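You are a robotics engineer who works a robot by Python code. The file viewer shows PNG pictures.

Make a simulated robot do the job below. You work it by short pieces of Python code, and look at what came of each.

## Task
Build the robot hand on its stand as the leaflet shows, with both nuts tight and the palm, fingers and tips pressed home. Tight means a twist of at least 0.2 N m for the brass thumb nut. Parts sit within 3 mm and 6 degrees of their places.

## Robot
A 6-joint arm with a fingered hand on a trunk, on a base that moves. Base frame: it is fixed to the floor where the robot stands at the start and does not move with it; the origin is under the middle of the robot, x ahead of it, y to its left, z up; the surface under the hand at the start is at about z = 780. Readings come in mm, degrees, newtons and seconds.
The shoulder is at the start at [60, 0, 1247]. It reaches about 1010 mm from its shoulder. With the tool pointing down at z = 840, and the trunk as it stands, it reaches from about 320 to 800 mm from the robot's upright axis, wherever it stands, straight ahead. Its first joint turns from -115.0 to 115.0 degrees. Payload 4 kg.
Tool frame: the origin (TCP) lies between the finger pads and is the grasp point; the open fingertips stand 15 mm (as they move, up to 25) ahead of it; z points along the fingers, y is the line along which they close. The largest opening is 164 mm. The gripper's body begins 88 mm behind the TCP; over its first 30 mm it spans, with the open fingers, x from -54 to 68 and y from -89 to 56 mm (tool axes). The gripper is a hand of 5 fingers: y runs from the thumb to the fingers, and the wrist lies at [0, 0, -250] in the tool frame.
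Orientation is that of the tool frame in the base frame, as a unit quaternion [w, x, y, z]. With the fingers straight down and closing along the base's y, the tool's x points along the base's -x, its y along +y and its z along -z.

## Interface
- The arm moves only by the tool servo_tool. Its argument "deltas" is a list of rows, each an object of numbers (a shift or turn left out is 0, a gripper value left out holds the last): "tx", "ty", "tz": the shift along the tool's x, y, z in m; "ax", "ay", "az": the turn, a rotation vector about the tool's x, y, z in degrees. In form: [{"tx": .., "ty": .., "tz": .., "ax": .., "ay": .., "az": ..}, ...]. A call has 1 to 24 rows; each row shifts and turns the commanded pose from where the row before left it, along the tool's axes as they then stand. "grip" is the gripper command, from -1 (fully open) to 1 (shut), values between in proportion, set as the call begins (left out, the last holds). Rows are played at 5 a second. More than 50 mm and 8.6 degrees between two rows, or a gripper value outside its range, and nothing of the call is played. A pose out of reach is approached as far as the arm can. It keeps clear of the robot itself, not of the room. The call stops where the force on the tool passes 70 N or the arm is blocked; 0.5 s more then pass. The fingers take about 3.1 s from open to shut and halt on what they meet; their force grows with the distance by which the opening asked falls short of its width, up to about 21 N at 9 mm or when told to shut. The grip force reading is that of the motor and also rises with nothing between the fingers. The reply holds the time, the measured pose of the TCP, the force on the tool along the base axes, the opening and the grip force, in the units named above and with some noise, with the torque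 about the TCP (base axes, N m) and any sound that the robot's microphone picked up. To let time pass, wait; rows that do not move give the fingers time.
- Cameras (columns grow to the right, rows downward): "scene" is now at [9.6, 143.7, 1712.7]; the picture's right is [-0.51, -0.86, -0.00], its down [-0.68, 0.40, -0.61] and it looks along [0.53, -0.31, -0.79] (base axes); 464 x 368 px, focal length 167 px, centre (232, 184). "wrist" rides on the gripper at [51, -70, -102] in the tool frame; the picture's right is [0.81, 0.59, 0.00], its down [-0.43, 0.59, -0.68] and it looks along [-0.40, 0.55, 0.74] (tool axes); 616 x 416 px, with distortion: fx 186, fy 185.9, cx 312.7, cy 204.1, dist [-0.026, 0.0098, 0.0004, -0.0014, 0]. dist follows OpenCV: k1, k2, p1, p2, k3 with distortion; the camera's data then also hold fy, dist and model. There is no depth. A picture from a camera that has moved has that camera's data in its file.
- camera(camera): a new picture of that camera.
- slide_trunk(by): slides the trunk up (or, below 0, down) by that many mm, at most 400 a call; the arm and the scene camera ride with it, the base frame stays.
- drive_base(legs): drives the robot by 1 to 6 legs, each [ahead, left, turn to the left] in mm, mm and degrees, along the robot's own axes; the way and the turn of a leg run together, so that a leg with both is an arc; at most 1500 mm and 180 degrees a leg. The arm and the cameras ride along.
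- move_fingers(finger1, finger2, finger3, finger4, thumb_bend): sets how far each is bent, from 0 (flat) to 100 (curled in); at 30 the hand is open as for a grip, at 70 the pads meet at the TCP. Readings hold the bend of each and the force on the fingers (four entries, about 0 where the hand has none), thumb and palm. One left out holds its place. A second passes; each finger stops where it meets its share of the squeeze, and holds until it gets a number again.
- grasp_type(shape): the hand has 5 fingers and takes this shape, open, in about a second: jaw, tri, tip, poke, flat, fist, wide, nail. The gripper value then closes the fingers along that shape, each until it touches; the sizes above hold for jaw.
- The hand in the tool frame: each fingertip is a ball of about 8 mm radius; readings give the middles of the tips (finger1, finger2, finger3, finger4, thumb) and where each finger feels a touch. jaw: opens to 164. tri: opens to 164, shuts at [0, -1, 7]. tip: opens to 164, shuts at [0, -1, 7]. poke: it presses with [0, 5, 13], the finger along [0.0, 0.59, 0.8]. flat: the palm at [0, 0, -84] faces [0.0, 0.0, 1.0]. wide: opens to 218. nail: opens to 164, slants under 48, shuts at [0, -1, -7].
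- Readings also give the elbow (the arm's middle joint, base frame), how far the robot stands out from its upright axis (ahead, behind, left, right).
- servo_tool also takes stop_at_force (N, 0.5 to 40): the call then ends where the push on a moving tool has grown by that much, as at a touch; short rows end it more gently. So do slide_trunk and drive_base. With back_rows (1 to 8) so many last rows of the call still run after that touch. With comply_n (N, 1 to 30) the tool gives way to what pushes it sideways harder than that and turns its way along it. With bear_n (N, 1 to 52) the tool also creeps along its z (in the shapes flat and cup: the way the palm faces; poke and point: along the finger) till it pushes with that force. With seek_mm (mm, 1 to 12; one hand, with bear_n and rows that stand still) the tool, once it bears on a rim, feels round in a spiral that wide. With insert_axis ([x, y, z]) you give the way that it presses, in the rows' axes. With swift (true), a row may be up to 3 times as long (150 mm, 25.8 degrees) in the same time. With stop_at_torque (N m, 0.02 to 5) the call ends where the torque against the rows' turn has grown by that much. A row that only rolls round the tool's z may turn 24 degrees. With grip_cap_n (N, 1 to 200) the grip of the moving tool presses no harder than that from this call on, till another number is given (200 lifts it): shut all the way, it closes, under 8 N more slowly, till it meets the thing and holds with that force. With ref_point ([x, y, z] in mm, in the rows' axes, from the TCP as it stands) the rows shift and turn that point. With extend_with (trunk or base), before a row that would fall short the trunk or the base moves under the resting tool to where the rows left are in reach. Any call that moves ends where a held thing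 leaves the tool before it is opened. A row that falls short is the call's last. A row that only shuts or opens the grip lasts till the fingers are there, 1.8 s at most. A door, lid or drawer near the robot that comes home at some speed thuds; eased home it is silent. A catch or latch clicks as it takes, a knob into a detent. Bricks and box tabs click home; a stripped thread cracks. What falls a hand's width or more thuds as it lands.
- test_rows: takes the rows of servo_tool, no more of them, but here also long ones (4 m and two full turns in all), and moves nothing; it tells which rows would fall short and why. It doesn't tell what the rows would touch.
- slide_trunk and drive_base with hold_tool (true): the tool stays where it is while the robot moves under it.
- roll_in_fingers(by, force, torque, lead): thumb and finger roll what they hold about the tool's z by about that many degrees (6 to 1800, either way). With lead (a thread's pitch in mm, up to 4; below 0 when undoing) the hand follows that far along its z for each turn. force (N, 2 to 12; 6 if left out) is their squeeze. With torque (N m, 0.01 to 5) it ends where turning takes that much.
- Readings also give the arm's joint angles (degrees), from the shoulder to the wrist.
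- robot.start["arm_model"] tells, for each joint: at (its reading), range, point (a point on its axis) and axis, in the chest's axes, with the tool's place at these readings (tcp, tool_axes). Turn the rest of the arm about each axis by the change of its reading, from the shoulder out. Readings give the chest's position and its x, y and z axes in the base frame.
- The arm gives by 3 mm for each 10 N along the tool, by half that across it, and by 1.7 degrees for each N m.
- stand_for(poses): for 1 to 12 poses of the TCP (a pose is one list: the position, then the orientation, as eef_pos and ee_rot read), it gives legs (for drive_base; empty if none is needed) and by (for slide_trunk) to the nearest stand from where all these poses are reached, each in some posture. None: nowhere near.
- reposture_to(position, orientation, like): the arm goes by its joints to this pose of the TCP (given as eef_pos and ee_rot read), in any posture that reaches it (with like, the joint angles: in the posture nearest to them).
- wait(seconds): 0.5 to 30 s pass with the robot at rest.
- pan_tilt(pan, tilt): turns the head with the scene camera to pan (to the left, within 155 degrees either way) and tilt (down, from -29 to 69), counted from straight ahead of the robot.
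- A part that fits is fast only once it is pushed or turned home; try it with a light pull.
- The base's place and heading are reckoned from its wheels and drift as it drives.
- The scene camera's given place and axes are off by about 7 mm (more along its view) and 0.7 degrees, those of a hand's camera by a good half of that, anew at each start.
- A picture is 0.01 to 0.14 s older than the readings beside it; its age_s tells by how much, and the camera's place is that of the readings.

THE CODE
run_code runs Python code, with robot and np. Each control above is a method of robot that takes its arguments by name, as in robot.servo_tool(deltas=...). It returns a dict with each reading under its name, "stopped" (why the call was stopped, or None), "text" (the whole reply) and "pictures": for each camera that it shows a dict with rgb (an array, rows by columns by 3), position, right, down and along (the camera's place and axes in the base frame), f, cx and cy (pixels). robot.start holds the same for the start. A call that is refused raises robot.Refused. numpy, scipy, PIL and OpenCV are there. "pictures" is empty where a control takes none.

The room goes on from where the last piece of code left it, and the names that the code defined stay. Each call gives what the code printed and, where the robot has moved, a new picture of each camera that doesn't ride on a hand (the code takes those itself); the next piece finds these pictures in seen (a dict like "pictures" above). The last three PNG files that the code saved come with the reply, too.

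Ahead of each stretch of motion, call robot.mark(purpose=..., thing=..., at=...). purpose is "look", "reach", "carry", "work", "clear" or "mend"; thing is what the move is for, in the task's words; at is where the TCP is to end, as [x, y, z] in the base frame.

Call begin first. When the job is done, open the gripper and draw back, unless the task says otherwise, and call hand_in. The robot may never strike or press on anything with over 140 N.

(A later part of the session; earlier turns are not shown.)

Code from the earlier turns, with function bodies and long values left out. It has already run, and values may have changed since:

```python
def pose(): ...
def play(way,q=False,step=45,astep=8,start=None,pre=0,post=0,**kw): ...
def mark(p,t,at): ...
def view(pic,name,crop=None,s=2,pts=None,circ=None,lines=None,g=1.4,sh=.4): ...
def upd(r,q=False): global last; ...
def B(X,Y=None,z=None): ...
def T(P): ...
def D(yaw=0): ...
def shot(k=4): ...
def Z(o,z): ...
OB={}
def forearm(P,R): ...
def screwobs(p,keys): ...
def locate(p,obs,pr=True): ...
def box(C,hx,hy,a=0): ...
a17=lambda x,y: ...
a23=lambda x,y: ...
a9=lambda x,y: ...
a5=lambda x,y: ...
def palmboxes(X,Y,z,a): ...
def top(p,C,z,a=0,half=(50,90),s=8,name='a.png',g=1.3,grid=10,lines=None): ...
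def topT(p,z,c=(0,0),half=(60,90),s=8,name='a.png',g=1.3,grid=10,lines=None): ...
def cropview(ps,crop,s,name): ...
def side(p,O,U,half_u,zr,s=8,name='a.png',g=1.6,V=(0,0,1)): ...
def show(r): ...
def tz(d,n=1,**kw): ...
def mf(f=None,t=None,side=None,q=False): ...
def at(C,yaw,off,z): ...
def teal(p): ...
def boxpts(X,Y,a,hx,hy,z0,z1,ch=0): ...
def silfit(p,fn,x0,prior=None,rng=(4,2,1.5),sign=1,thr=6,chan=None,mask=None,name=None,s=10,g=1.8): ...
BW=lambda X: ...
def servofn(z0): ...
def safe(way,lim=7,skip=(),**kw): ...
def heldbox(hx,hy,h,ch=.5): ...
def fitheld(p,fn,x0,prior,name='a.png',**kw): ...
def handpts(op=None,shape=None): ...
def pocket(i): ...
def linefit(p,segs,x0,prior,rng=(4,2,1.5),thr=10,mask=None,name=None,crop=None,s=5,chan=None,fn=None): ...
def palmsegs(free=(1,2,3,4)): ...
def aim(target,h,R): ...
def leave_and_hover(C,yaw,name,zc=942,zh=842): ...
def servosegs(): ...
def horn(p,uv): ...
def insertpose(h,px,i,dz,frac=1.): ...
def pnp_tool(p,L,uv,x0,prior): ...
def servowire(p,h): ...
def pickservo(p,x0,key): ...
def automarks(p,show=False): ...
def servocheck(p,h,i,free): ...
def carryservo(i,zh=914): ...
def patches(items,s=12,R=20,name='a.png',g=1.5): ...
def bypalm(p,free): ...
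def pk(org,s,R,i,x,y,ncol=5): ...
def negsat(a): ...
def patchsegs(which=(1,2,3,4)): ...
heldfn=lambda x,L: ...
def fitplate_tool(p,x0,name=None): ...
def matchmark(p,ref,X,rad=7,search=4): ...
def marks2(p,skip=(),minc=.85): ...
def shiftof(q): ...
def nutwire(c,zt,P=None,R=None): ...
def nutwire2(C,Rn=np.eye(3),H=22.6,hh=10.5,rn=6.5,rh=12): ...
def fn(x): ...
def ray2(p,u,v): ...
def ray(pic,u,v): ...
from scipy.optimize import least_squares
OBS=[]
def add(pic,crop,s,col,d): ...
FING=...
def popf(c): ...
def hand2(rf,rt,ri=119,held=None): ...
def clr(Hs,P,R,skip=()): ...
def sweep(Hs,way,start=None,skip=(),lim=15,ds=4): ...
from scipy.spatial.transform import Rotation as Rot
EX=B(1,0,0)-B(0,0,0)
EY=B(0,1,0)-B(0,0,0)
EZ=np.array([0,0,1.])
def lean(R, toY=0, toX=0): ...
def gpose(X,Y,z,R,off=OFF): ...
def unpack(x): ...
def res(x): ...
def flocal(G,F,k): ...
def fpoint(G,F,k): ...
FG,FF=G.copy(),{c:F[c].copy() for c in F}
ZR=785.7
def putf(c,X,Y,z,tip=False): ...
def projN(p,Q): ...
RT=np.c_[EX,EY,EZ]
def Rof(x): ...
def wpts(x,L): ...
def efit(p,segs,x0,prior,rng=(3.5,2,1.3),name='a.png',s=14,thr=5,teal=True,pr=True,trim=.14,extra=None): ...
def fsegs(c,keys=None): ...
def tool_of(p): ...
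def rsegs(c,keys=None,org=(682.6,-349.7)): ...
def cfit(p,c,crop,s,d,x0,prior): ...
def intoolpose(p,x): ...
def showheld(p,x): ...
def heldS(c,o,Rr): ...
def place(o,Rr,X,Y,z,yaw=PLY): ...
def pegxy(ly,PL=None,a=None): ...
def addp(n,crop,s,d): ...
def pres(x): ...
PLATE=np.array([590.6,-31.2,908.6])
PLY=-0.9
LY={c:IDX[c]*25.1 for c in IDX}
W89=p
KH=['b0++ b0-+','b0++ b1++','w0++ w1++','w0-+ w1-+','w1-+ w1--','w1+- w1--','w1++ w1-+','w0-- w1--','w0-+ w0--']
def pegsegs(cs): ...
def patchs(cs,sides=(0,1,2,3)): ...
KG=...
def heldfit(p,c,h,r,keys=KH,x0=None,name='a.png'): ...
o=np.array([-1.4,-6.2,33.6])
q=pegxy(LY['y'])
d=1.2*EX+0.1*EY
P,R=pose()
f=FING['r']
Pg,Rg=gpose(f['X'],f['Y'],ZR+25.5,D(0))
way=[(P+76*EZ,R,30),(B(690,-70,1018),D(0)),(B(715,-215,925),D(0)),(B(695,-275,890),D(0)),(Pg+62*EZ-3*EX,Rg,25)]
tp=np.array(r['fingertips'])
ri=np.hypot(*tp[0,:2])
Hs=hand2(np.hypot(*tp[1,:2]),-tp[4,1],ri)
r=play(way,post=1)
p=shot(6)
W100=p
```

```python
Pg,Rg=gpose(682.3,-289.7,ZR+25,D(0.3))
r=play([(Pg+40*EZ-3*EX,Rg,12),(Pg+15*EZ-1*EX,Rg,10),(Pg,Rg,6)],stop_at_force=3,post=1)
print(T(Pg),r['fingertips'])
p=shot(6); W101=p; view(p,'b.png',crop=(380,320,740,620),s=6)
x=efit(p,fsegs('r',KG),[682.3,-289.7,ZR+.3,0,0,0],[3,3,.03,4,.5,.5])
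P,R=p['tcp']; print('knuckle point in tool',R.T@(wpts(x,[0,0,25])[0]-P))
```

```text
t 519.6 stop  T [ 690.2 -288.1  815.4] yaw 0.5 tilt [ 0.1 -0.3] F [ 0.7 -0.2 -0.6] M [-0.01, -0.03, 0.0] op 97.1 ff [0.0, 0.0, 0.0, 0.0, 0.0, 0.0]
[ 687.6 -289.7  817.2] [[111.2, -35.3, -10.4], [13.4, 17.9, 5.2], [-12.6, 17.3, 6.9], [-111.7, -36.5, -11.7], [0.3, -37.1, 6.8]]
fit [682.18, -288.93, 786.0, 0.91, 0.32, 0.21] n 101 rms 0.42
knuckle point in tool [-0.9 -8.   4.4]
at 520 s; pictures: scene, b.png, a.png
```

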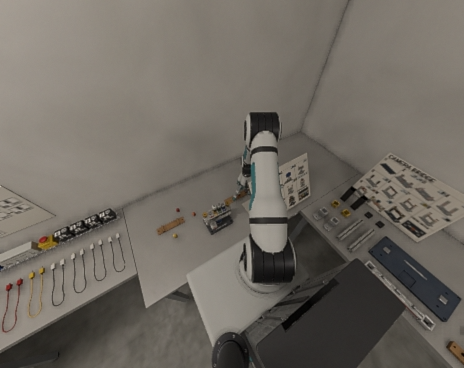

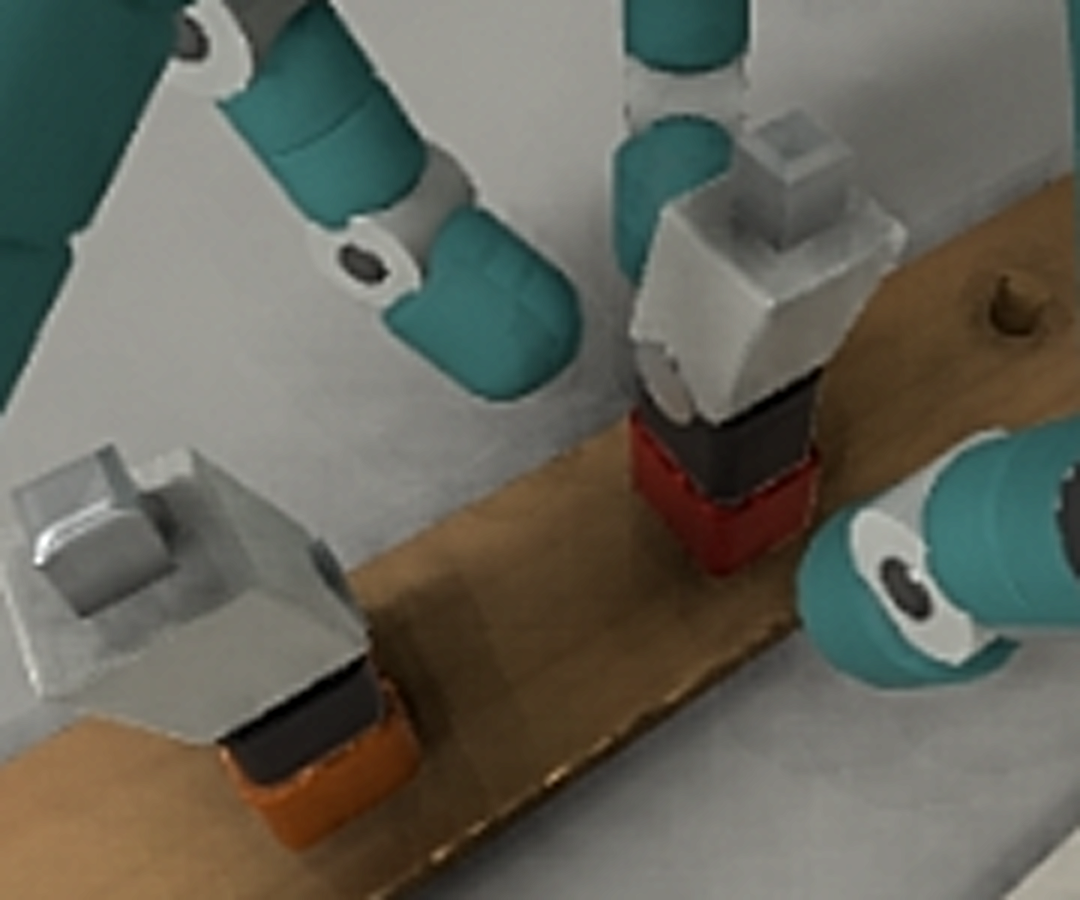

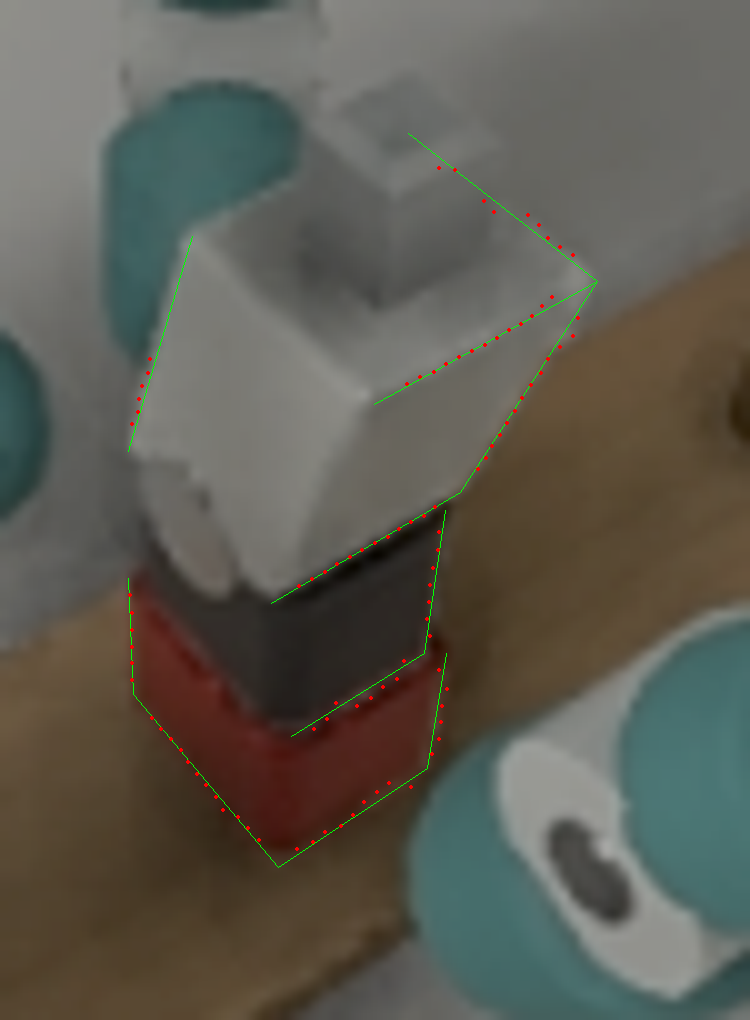

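```python
r=robot.servo_tool(deltas=[{'tx':-0.0009,'ty':-0.002,'tz':-0.0015}]+[{}]*5,grip=1,grip_cap_n=12); upd(r); print(r['fingertips'],r['gripper_force'])
r=mf(side=0); print(r['fingertips'])
Pgrip=pose()[0]
mark('carry','red finger',B(597,6,941))
P,R=pose()
r=play([(P+16*EZ,R,5.5),(P+66*EZ,R,25)])
print(r['fingertips'],r['gripper_force'],[l for l in r['text'].split('\n') if 'touch' in l])
p=shot(6); W102=p; view(p,'b.png',crop=(520,320,740,540),s=10)
```

```text
t 521.3 stop  T [ 688.2 -289.   816.8] yaw 0.5 tilt [ 0.1 -0.3] F [ 0.9 -1.  -0.3] M [0.01, -0.03, -0.01] op 17.3 ff [0.1, 7.1, 7.8, 0.1, 11.0, 0.1]
[[107.2, -33.5, -5.5], [6.4, 9.2, 6.5], [-5.8, 9.2, 6.7], [-107.2, -35.2, -6.1], [-0.3, -21.9, 5.5]] 12.0
t 522.2 stop  T [ 688.3 -289.1  817. ] yaw 0.5 tilt [ 0.1 -0.3] F [ 0.9 -0.1 -0.6] M [-0.02, -0.01, 0.01] op 96.1 ff [0.1, 6.5, 7.0, 0.1, 10.2, 0.0]
   bend [9.0, 68.0, 68.0, 9.0, 63.0] tips [[7.5, 9.9, 7.1], [-6.1, 9.6, 6.4], [0.5, -21.2, 6.2]] touch [[4.4, 4.8, 7.6], [-5.1, 4.9, 7.0], [-0.4, -15.7, 6.7]]
[[108.5, -35.6, -8.4], [7.5, 9.9, 7.1], [-6.1, 9.6, 6.4], [-109.8, -36.3, -9.0], [0.5, -21.2, 6.2]]
t 523.7 stop  T [ 688.8 -290.5  882.5] yaw 0.5 tilt [ 0.1 -0.3] F [ 0.2 -0.8  0.1] M [0.0, -0.01, -0.02] op 97.0 ff [0.0, 6.4, 7.0, 0.0, 10.2, 0.0]
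[[110.0, -36.2, -9.5], [7.5, 9.9, 7.1], [-6.1, 9.6, 6.4], [-109.6, -35.6, -9.7], [0.5, -21.2, 6.2]] 12.0 ['touch: [-, [4.6, 4.6, 7.2], [-5.3, 4.5, 6.5], -, [0.3, -16.0, 6.1]]']
at 524 s; pictures: scene, b.png
```

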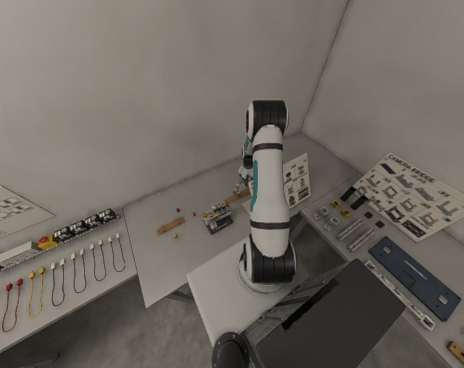

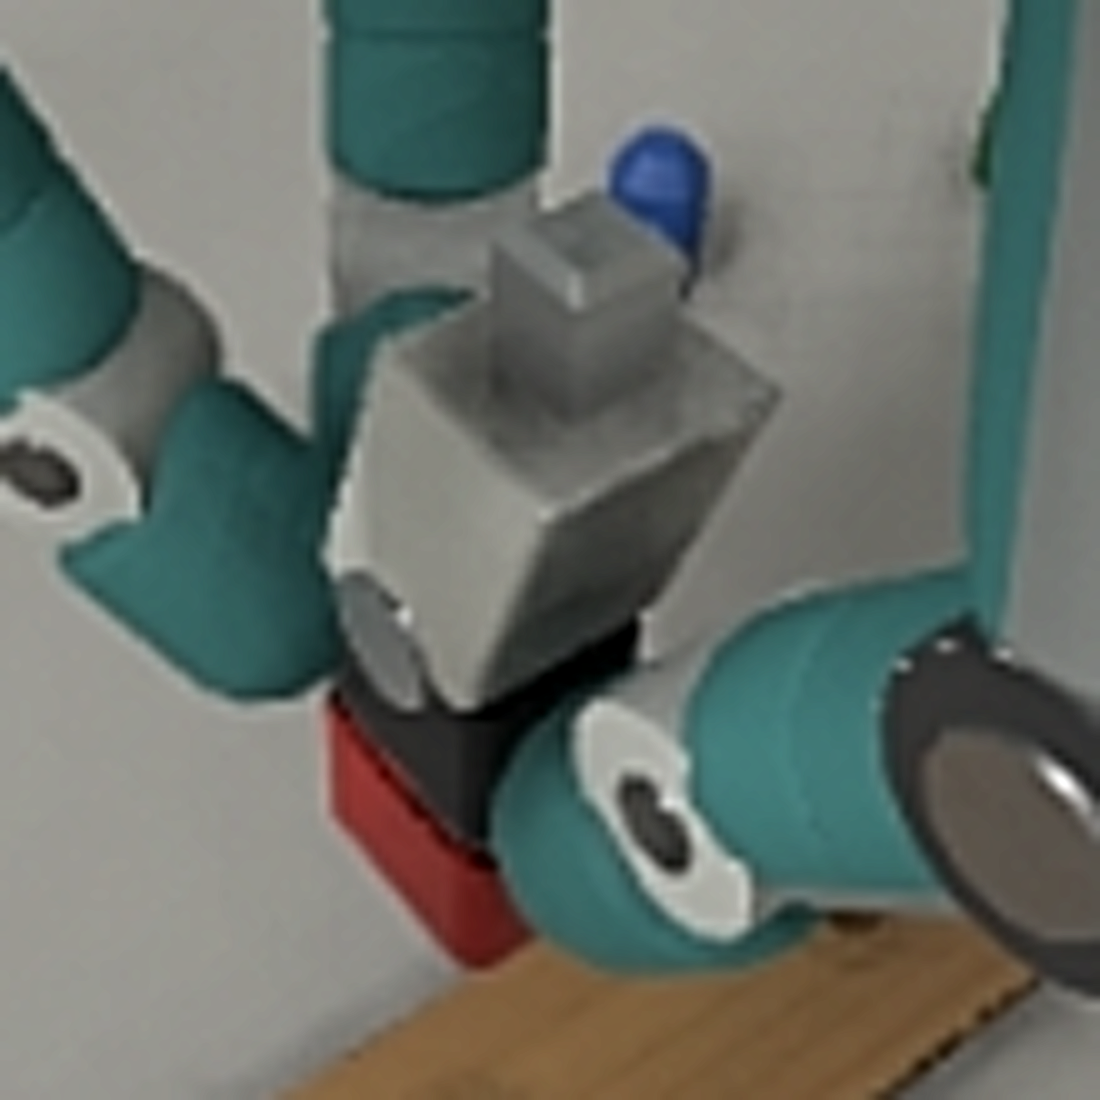

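```python
P,R=p['tcp']; t=T(P+R@np.array([0,-5.8,6.4])-24.6*EZ)
x=cfit(p,'r',(520,320),10,{'w1++':(383,345),'w1-+':(545,515),'w1--':(782,392),'w0++':(324,555),'w0-+':(468,715),'w0--':(648,615),'b0-+':(475,975),'b0++':(332,810),'b1++':(328,700),'p1++':(503,243),'p1-+':(575,290),'p1--':(680,262),'p1+-':(598,195),'p0-+':(572,420)},[*t,0,0,0],[3,3,.4,5,5,10])
showheld(p,x)
x2=efit(p,fsegs('r',KH),x,[2,2,.1,4,3,4],rng=(2,1.3))
showheld(p,x2)
for xx in (x,x2): print('knuckle in tool',(R.T@(wpts(xx,[0,0,24.6])[0]-P)).round(2))
o,Rr=intoolpose(p,(x+x2)/2)
popf('r'); q=pegxy(LY['r'])
Ph,Rh=place(o,Rr,q[0],q[1],924.5)
way=[(B(714,-240,910),D(0)),(B(712,-120,975),D(0)),(B(675,5,1010),Rh),(Ph+35*EZ+22*EX+5*EY,Rh,30),(Ph,Rh,10)]
Hh=hand2(11.5,21,115,heldS('r',o,Rr))
print(T(Ph),sweep(Hh,way,lim=25))
print(sweep(Hh,[(Ph-15.9*EZ,Rh)],start=(Ph,Rh),lim=12))
for w in way: print(forearm(*w[:2]))
```

```text
cfit [681.82, -290.15, 851.57, 0.07, 0.91, 1.09] 0.54
held: origin in tool [ 0.6 -7.  30.9] yaw,pitch(+back),roll [-0.4  1.2  1.2]
fit [681.99, -289.92, 851.58, 0.5, 1.03, 0.86] n 88 rms 0.24
held: origin in tool [ 0.8 -6.8 30.9] yaw,pitch(+back),roll [-0.   0.9  1.3]
knuckle in tool [ 0.1 -6.5  6.3]
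knuckle in tool [ 0.2 -6.5  6.3]
[597.6   6.4 955.5] {'Fy/f3': 3.5, 'pegr/held': 5.1, 'Fy/held': 7.6, 'Fy/th': 8.0, 'nutL/held': 8.9, 'nutL/f2': 12.2, 'palm/held': 15.2, 'Fy/f2': 15.6, 'nutL/th': 16.4, 'Fb/f4': 21.2, 'pegr/th': 22.1, 'nutL/f3': 22.1, 'pegr/f2': 22.7, 'pegr/f3': 23.1, 'leaflet/cam': 23.4, 'Fg/f3': 24.9, 'Fg/f4': 24.9}
{'pegr/held': -4.0, 'palm/held': -0.7, 'Fy/f3': 3.5, 'nutL/f2': 7.1, 'Fy/held': 7.6, 'pegr/th': 7.8, 'Fy/th': 8.2, 'pegr/f2': 8.9, 'pegr/f3': 9.3, 'nutL/held': 9.8, 'Fb/f4': 11.9}
(102, [25.0, 44.0, 0.0, 101.0, 0.0, 35.0, -25.0], 0.0)
(170, [12.0, 32.0, 0.0, 111.0, 0.0, 37.0, -12.0], 0.0)
(254, [-4.0, 22.0, 0.0, 121.0, -2.0, 36.0, 6.0], 0.0)
(235, [-5.0, 19.0, 0.0, 131.0, -3.0, 30.0, 8.0], 0.0)
(208, [-5.0, 22.0, 0.0, 134.0, -3.0, 23.0, 8.0], 0.0)
at 524 s; pictures: a.png
```

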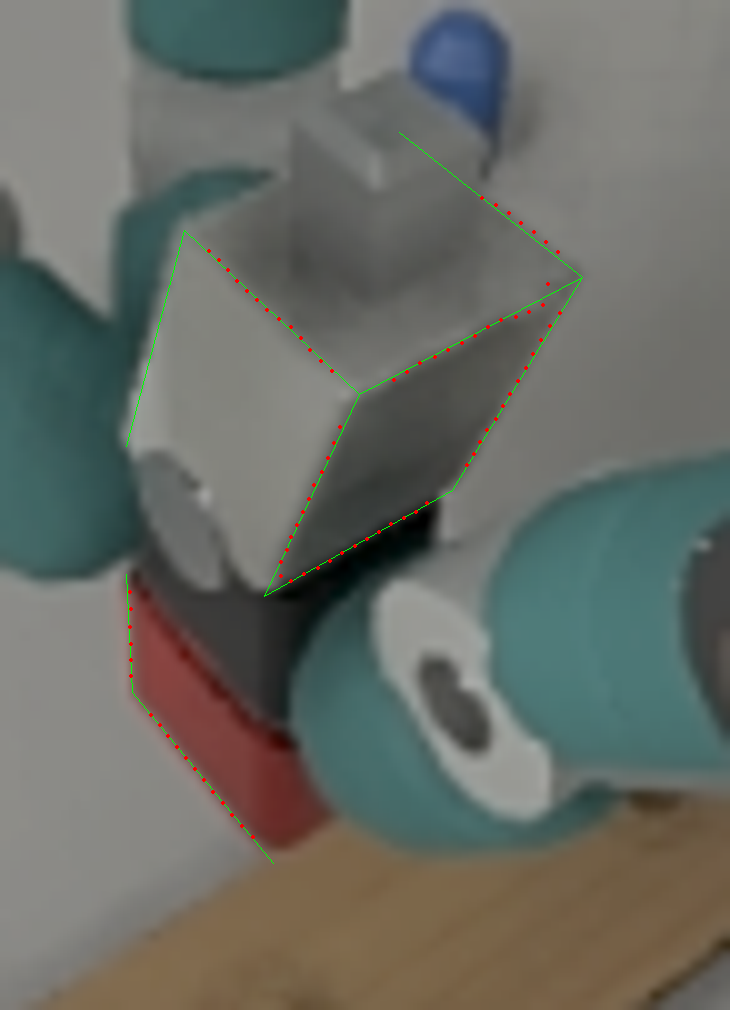

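```python
way[-1]=(Ph+1.0*EY+0.8*EX,Rh,10)
r=play(way,post=1)
print(r['fingertips'])
p=shot(6); W103=p; view(p,'b.png',crop=(400,340,760,700),s=6)
P,R=p['tcp']; t=T(P+R@o); e=Rot.from_matrix(RT.T@R@Rr).as_euler('zyx',degrees=True)
x=efit(p,fsegs('r',KH),[*t,e[0],e[2],e[1]],[1,1,.1,4,3,4],rng=(2,1.3))
showheld(p,x); print(t)
xp=efit(p,patchs('r')+patchs('y',(1,2))+[((-25,10,0),(-25,66,0))],[*PLATE,PLY,0,0],[2,2,.1,.3,.2,.2],name='c.png',rng=(2.5,1.5,1.2))
print('peg',T(wpts(xp,[0,LY['r'],0])[0]))
```

```text
t 527.8 stop  T [598.6   8.6 956.1] yaw -0.7 tilt [ 1.1 -1.1] F [-0.8 -0.2 -0.5] M [0.01, 0.03, -0.01] op 97.1 ff [0.0, 6.4, 7.0, 0.0, 9.9, 0.0]
[[110.0, -36.2, -9.5], [7.5, 9.9, 7.1], [-6.1, 9.6, 6.4], [-109.6, -35.6, -9.7], [0.5, -21.2, 6.2]]
fit [592.48, 8.94, 925.07, -1.28, 0.52, -0.38] n 92 rms 0.33
held: origin in tool [ 0.9 -6.7 30.9] yaw,pitch(+back),roll [-0.6  0.7  1.6]
[592.2   8.8 925.1]
fit [589.96, -31.99, 908.6, -0.88, -0.0, 0.0] n 52 rms 0.48
peg [590.5   5.7 908.6]
at 528 s; pictures: scene, b.png, a.png, c.png
```

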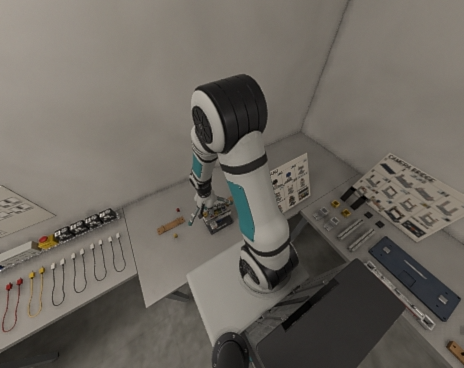

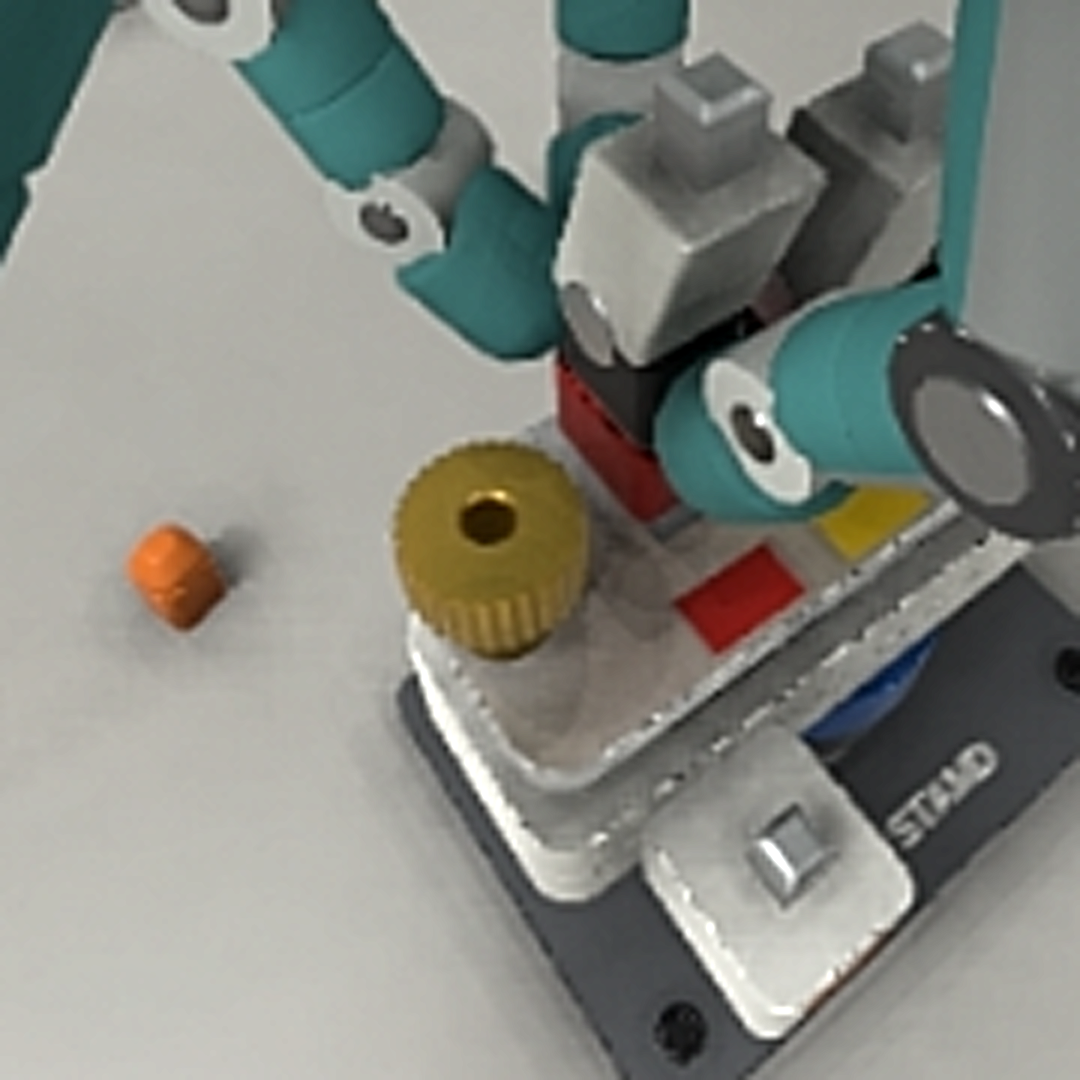

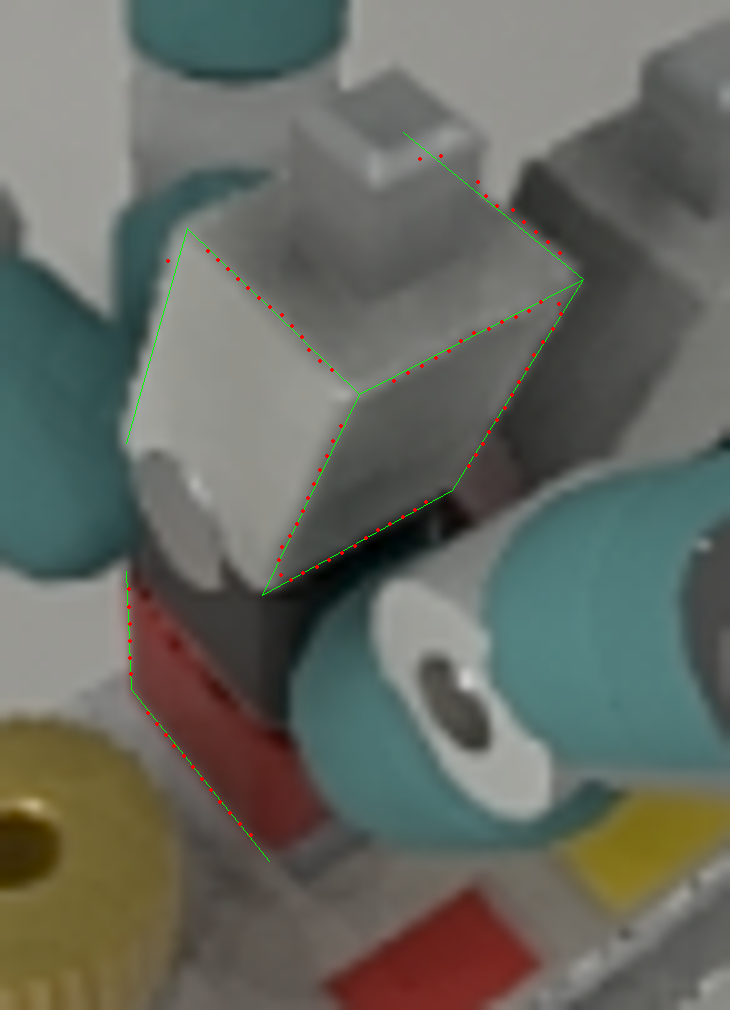

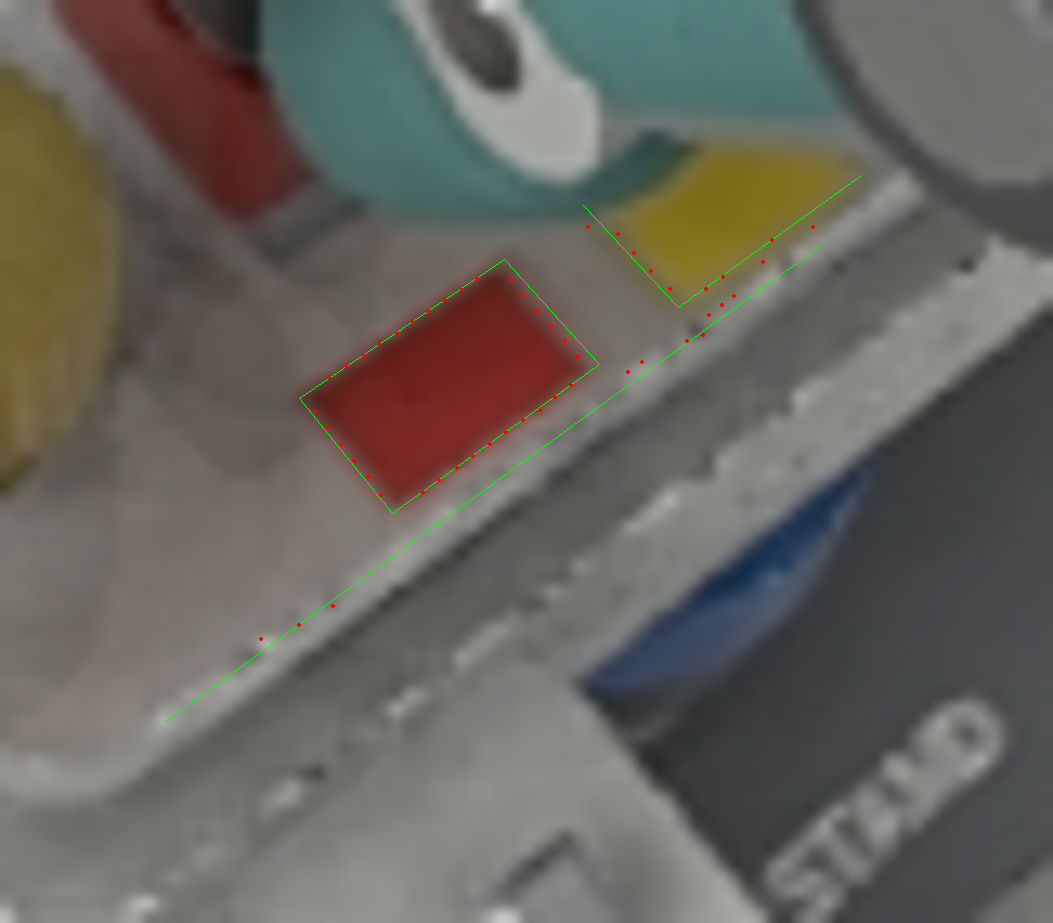

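```python
P,R=pose(); d=-2.0*EX-2.9*EY
r=play([(P+d-3*EZ,R,3),(P+d-21*EZ,R,2)],stop_at_force=4)
p=shot(6); W104=p; view(p,'b.png',crop=(400,340,760,700),s=6)
P,R=p['tcp']; print('origin',T(P+R@o))
```

```text
t 529.8 stop stopped in row 8: the force on the tool changed by as much as was aske T [596.4   5.6 947.3] yaw -0.7 tilt [ 1.1 -1.1] F [ 0.2  1.4 -0.1] M [0.03, -0.02, 0.01] op 97.1 ff [0.1, 7.1, 7.3, 0.1, 10.4, 0.1]
origin [590.1   5.8 916.3]
at 530 s; pictures: scene, b.png
```

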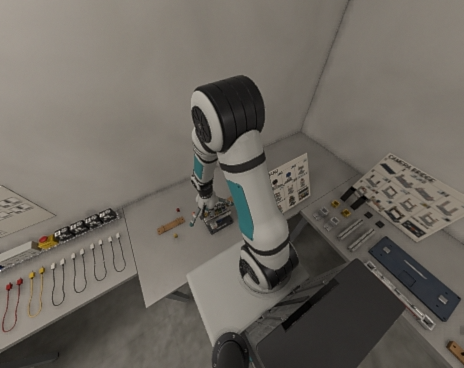

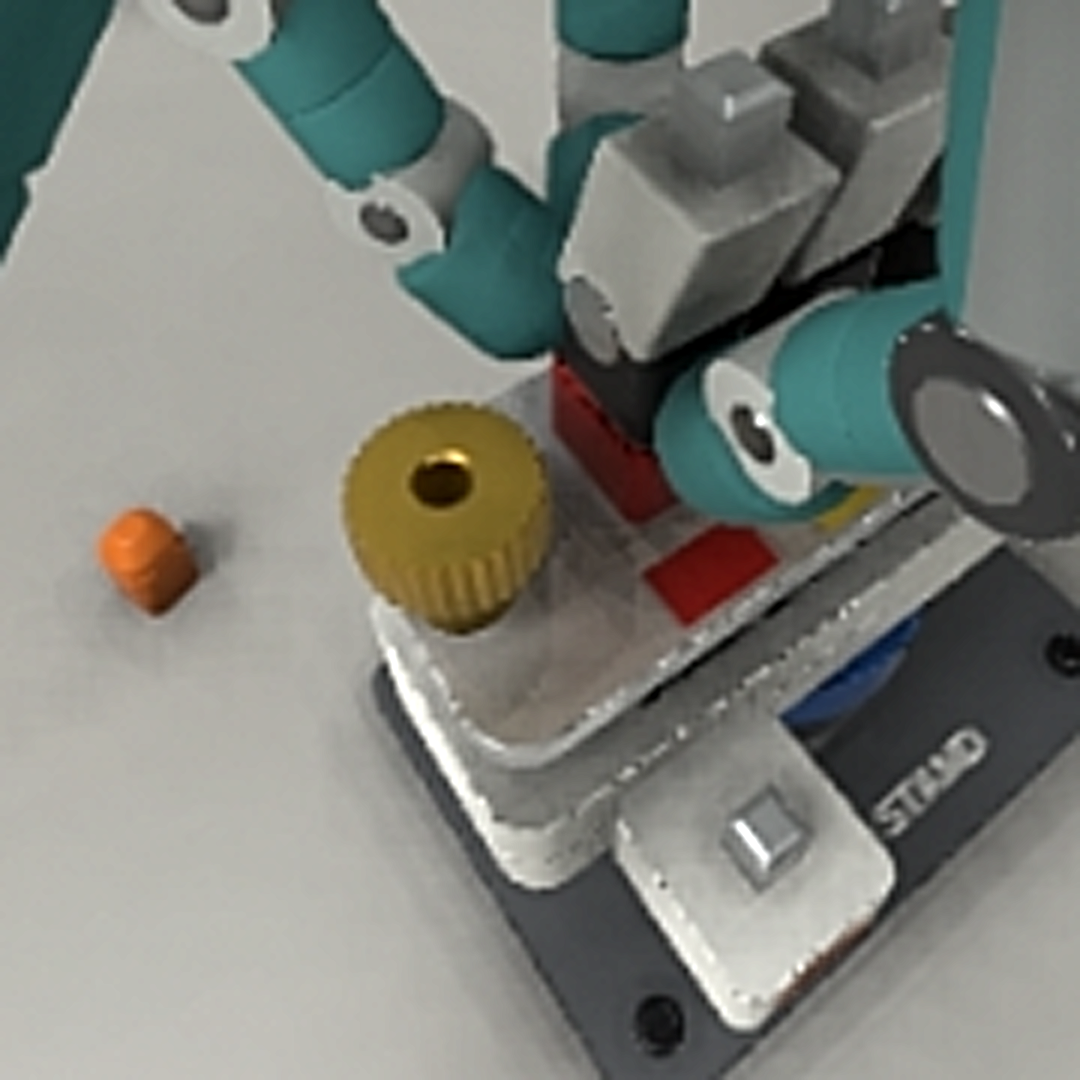

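```python
P,R=p['tcp']; t=T(P+R@o)
x=cfit(p,'r',(400,340),6,{'w1++':(603,143),'w1-+':(705,238),'w1--':(840,178),'w0++':(558,272),'w0-+':(642,362),'b0-+':(640,525),'b0++':(553,428),'b1++':(553,363),'p1-+':(730,100),'p1--':(792,88)},[*t,0,0,0],[3,3,.4,5,5,10])
x=efit(p,fsegs('r',KH),x,[2,2,.1,4,3,4],rng=(2,1.3)); showheld(p,x)
xp=efit(p,patchs('r'),[*PLATE,PLY,0,0],[2,2,.1,.1,.1,.1],name='c.png',rng=(2.5,1.5,1.2))
print('peg',T(wpts(xp,[0,LY['r'],0])[0]))
```

```text
cfit [590.33, 6.63, 916.25, -0.48, 2.7, -0.39] 0.76
fit [590.55, 7.12, 916.27, -1.22, 3.31, -0.79] n 97 rms 0.36
held: origin in tool [ 2.  -6.5 30.9] yaw,pitch(+back),roll [-0.6  0.3  4.4]
fit [590.46, -31.06, 908.6, -0.9, 0.0, -0.0] n 30 rms 0.27
peg [591.1   6.6 908.6]
at 530 s; pictures: a.png, c.png
```

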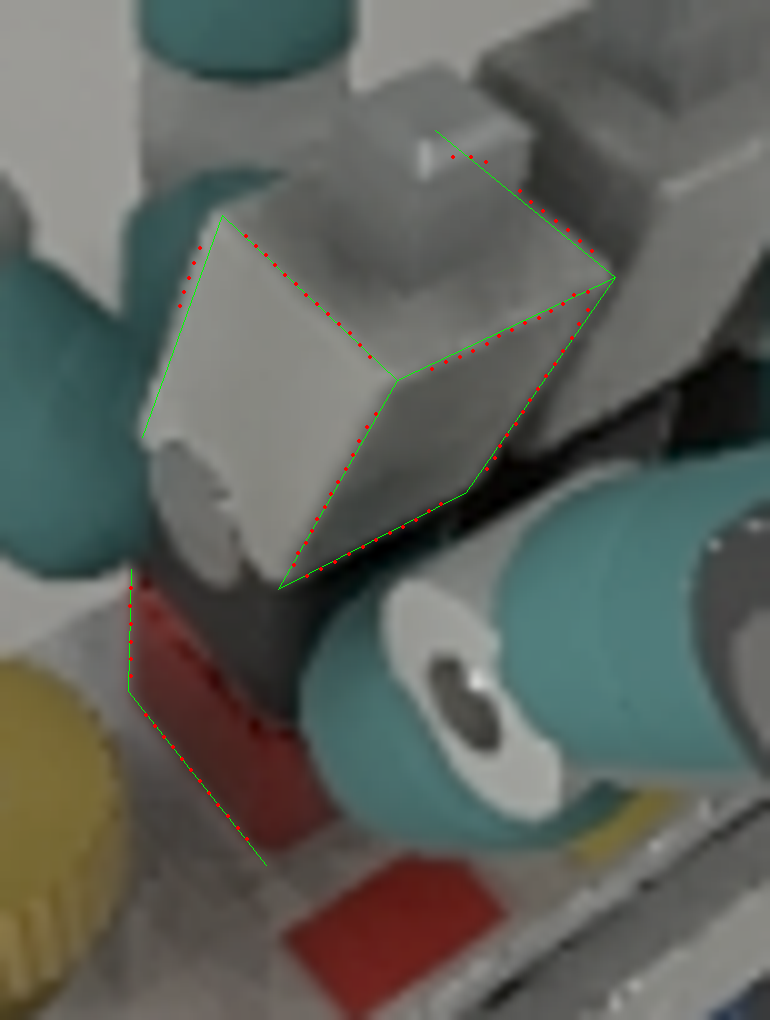

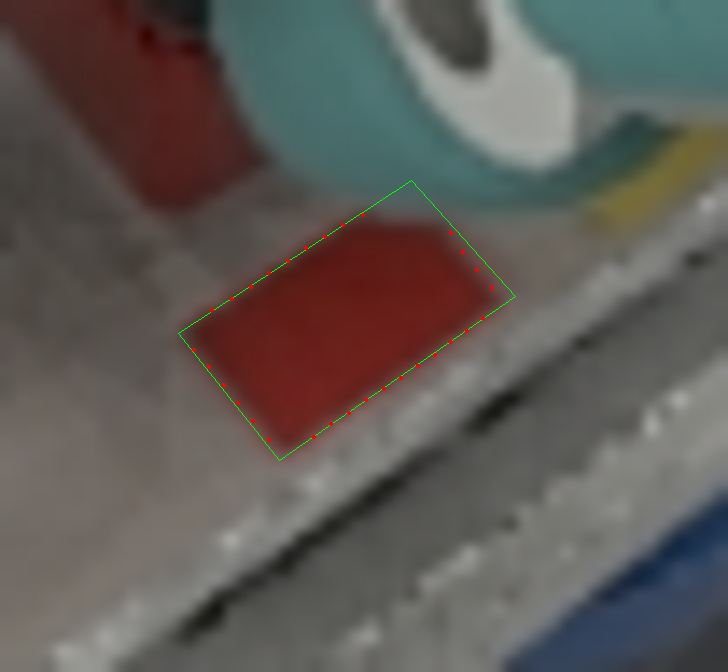

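```python
P,R=pose(); d=0.4*EX+1.4*EY
r=play([(P+d-0.5*EZ,R,3),(P+d-12*EZ,R,2)],stop_at_force=5)
p=shot(6); W105=p; view(p,'b.png',crop=(400,340,760,700),s=6)
P,R=p['tcp']; print('origin',T(P+R@o))
```

```text
t 531.9 stop stopped in row 7: the force on the tool changed by as much as was aske T [597.    6.2 939.4] yaw -0.6 tilt [ 1. -1.] F [-0.1 -0.4  0.9] M [0.02, 0.04, 0.02] op 97.0 ff [0.1, 7.2, 7.5, 0.0, 11.5, 0.0]
  >> ['heard: snap']
origin [590.6   6.4 908.4]
at 532 s; pictures: scene, b.png
```

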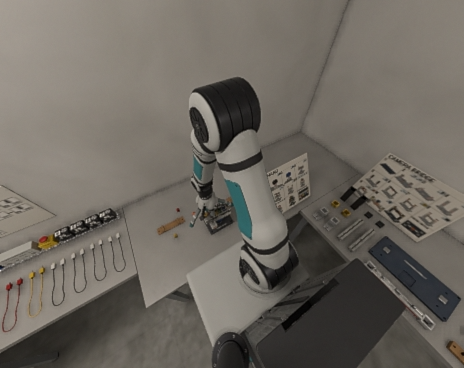

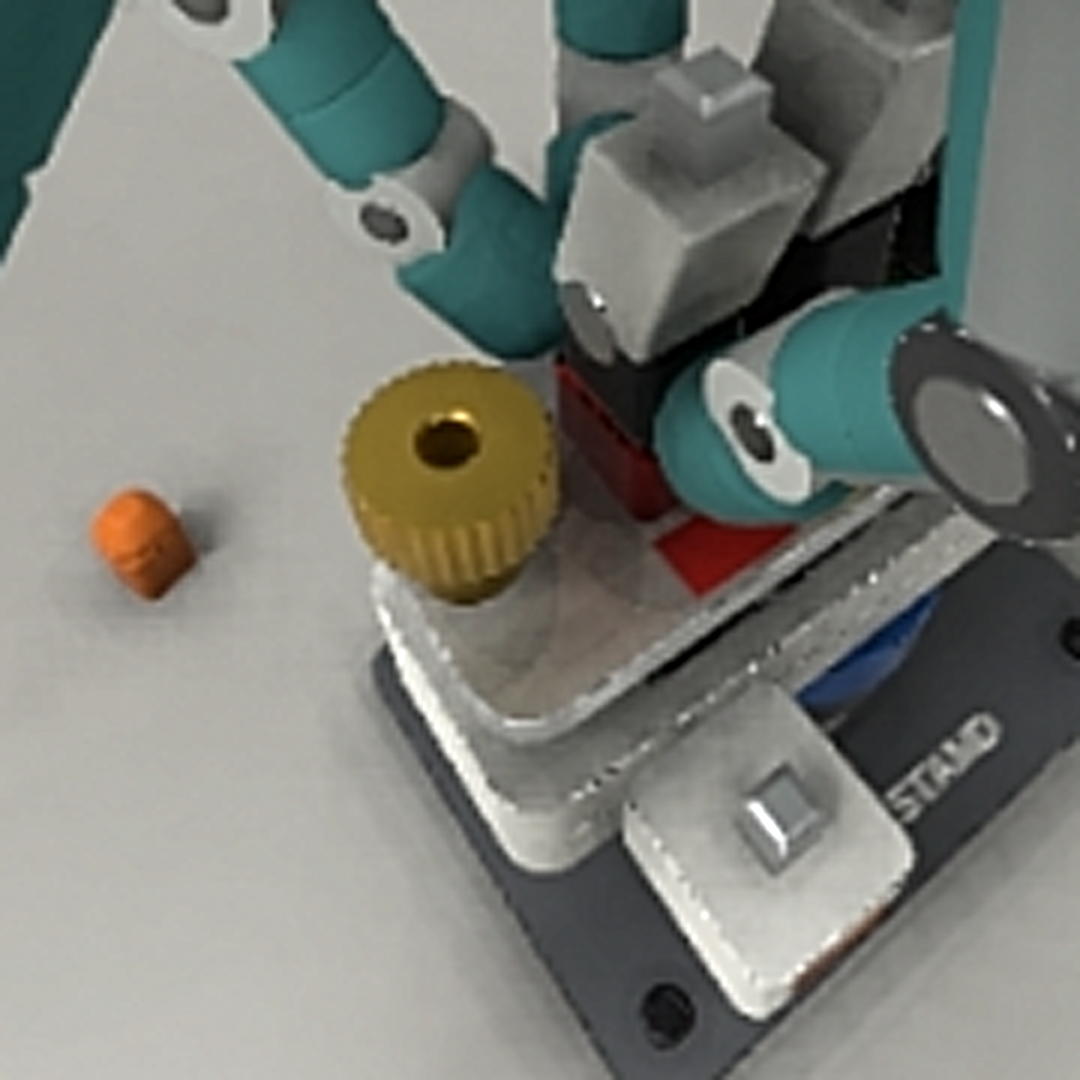

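```python
putf('r',q[0],q[1],PLATE[2]); OB.pop('pegr')
view(W101,'a.png',crop=(360,450,540,620),s=12)
view(W100,'b.png',crop=(430,530,560,650),s=16)
view(W89,'c.png',crop=(650,390,750,500),s=18)
```

```text
at 532 s; pictures: a.png, b.png, c.png
```

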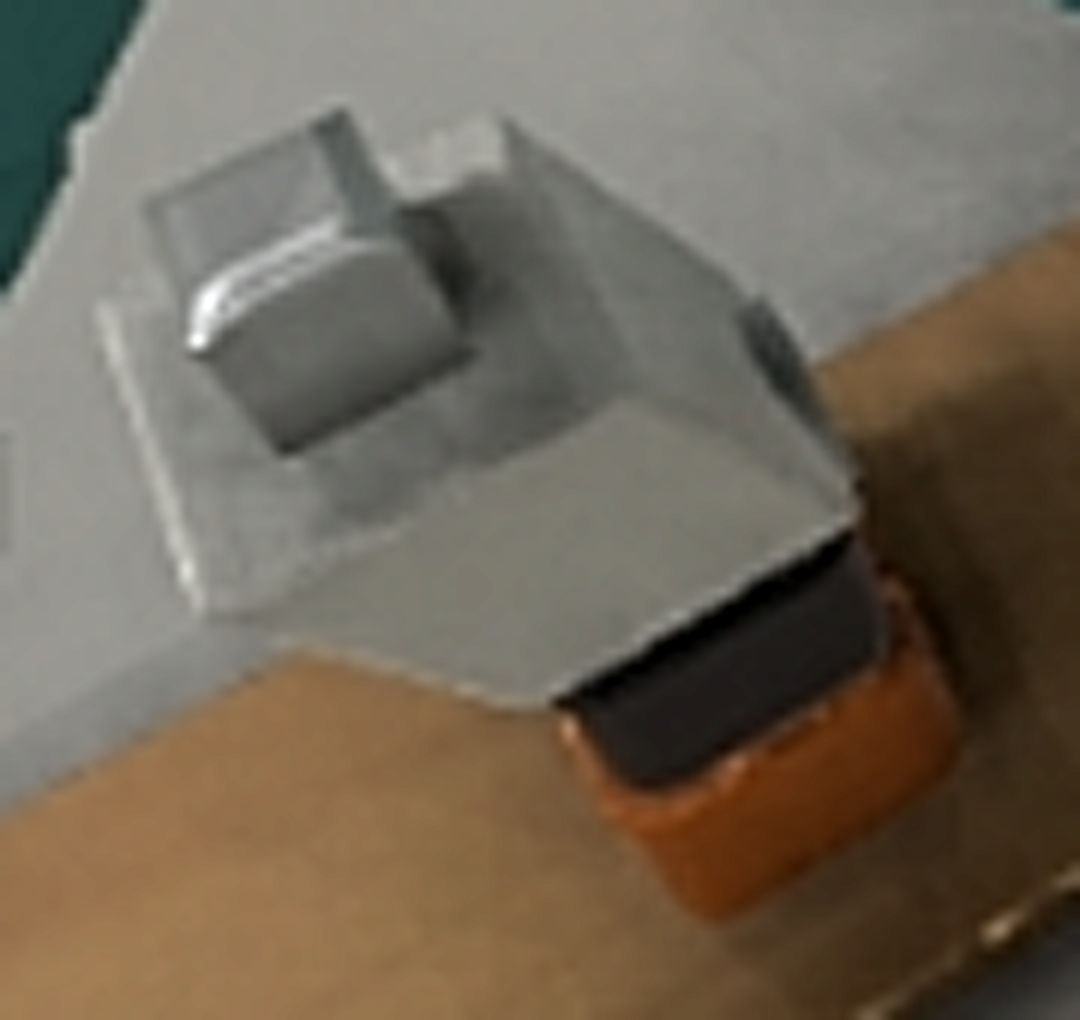

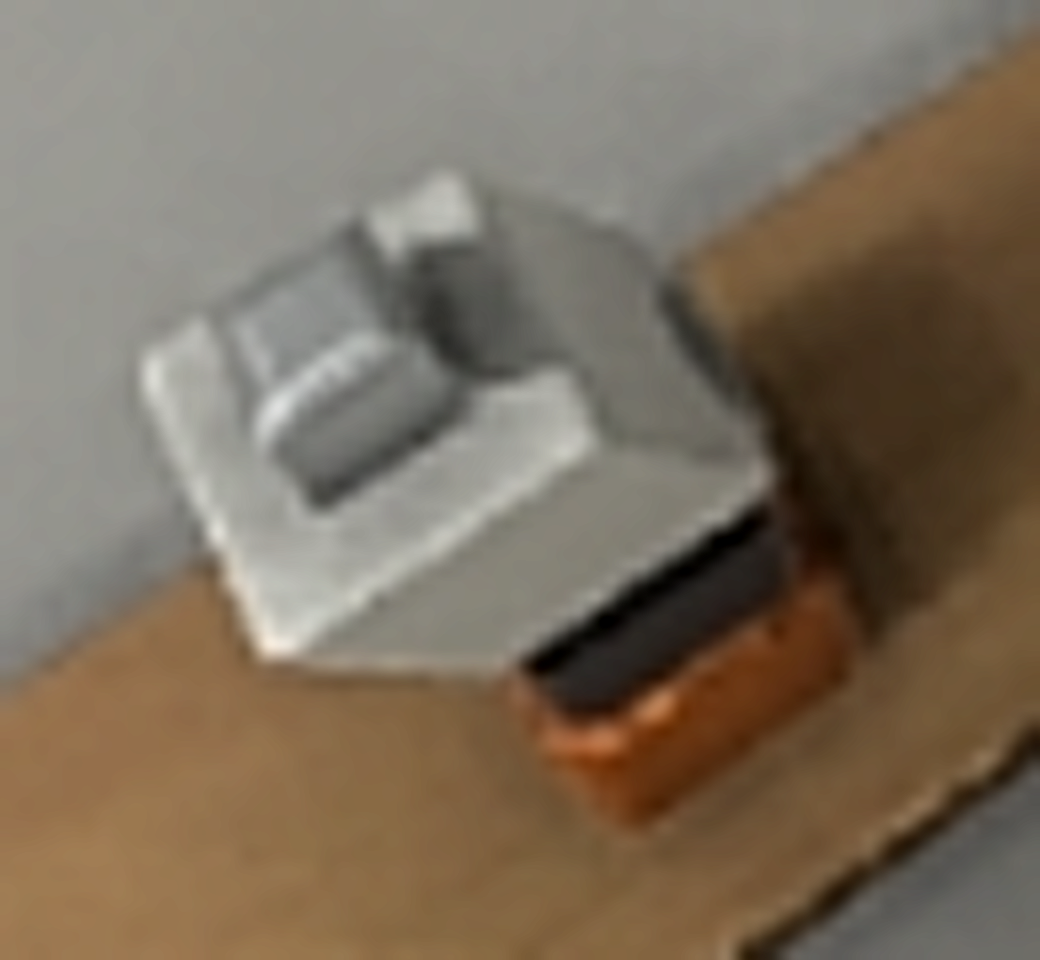

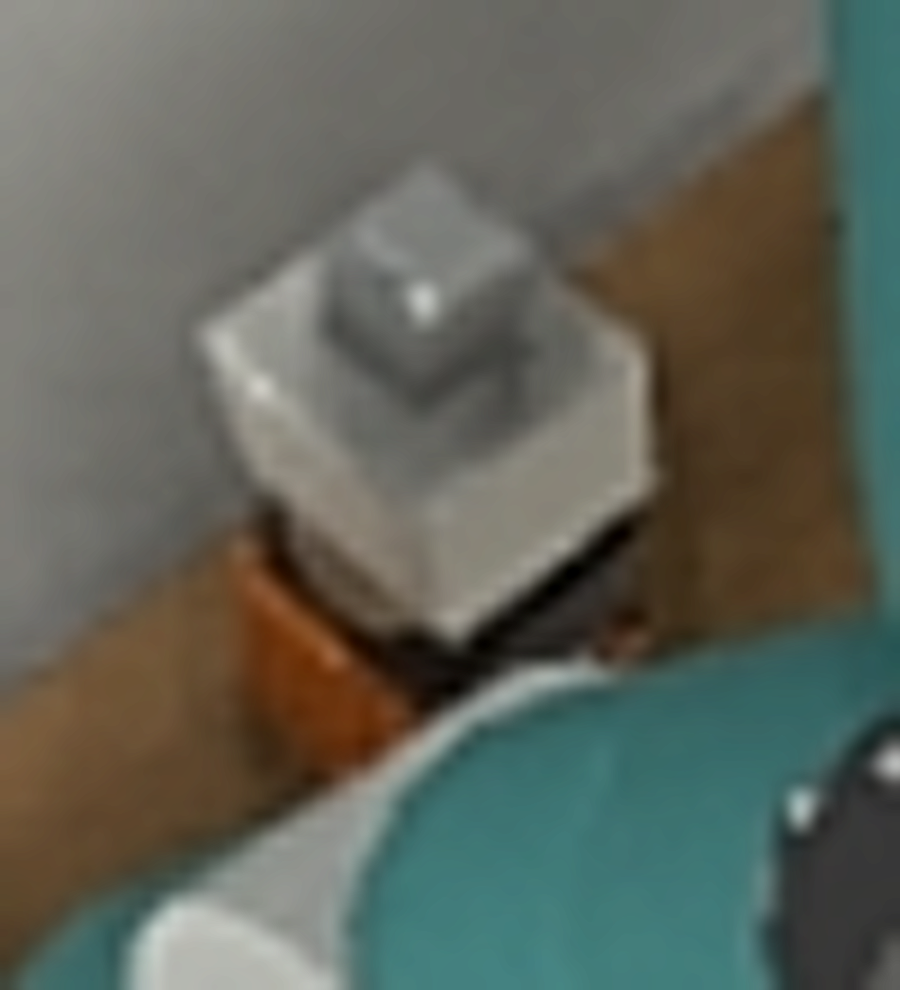

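```python
OBS=[o_ for o_ in OBS if o_[1]=='o' and o_[2]!='pin']
add('W101',(360,450),12,'o',{'w1++':(97,308),'w1-+':(200,620),'w1--':(635,400),'w1+-':(503,115),'w0-+':(530,710),'w0--':(865,510),'b0-+':(712,925),'b0--':(962,740),'b1-+':(635,835),'p0-+':(285,458),'p0--':(478,350),'p1++':(148,205),'p1+-':(335,112),'k0-+':(640,795),'k0--':(890,655)})
add('W100',(430,530),16,'o',{'w1++':(140,362),'w1-+':(270,662),'w1--':(602,438),'w1+-':(460,170),'w0-+':(490,680),'w0--':(778,475),'b0-+':(630,838),'b0--':(865,665),'p0-+':(318,515),'p0--':(472,398),'w0+-':(635,240)})
add('W89',(650,390),18,'o',{'w1++':(197,332),'w1-+':(425,505),'w1--':(645,352),'w0-+':(452,645),'w0--':(660,485),'w0++':(248,480),'b1++':(232,545),'p0-+':(420,400),'p1-+':(422,295),'p1+-':(428,165)})
pn=['W75','W77','W26','W80','W101','W100','W89']
def ores(x):
    out=[]; Fo=x[:9]
    for n,c,k,uv in OBS:
        q_=fpoint(FG,Fo,k)+x[9+3*pn.index(n):12+3*pn.index(n)]
        out+=list((projN(globals()[n],B(*q_))[0]-uv)/.5)
    return np.r_[out,x[9:]/.8,Fo[2]/3]
so=least_squares(ores,np.r_[FF['o'],np.zeros(21)],loss='soft_l1'); print(so.x[:9].round(1),np.sqrt((so.fun[:-22]**2).mean())*.5)
print({n:so.x[9+3*i:12+3*i].round(1).tolist() for i,n in enumerate(pn)})
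FF['o']=so.x[:9].copy()
for n in ('W103','W104','W105'):
    top(globals()[n],(548,15),872,a=0,half=(25,25),s=12,name=n[-1]+'.png',grid=5)
```

```text
[ 681.6 -229.5    0.8    0.     0.    28.9   -2.3    6.5   52.3] 0.5721781510299989
{'W75': [-0.3, 0.6, -0.1], 'W77': [-0.1, 0.5, -0.6], 'W26': [-0.3, 0.2, -0.1], 'W80': [0.4, -0.3, -0.5], 'W101': [0.3, -0.1, 0.5], 'W100': [0.3, -0.7, 0.6], 'W89': [-0.2, -0.3, 0.3]}
at 532 s; pictures: 3.png, 4.png, 5.png
```

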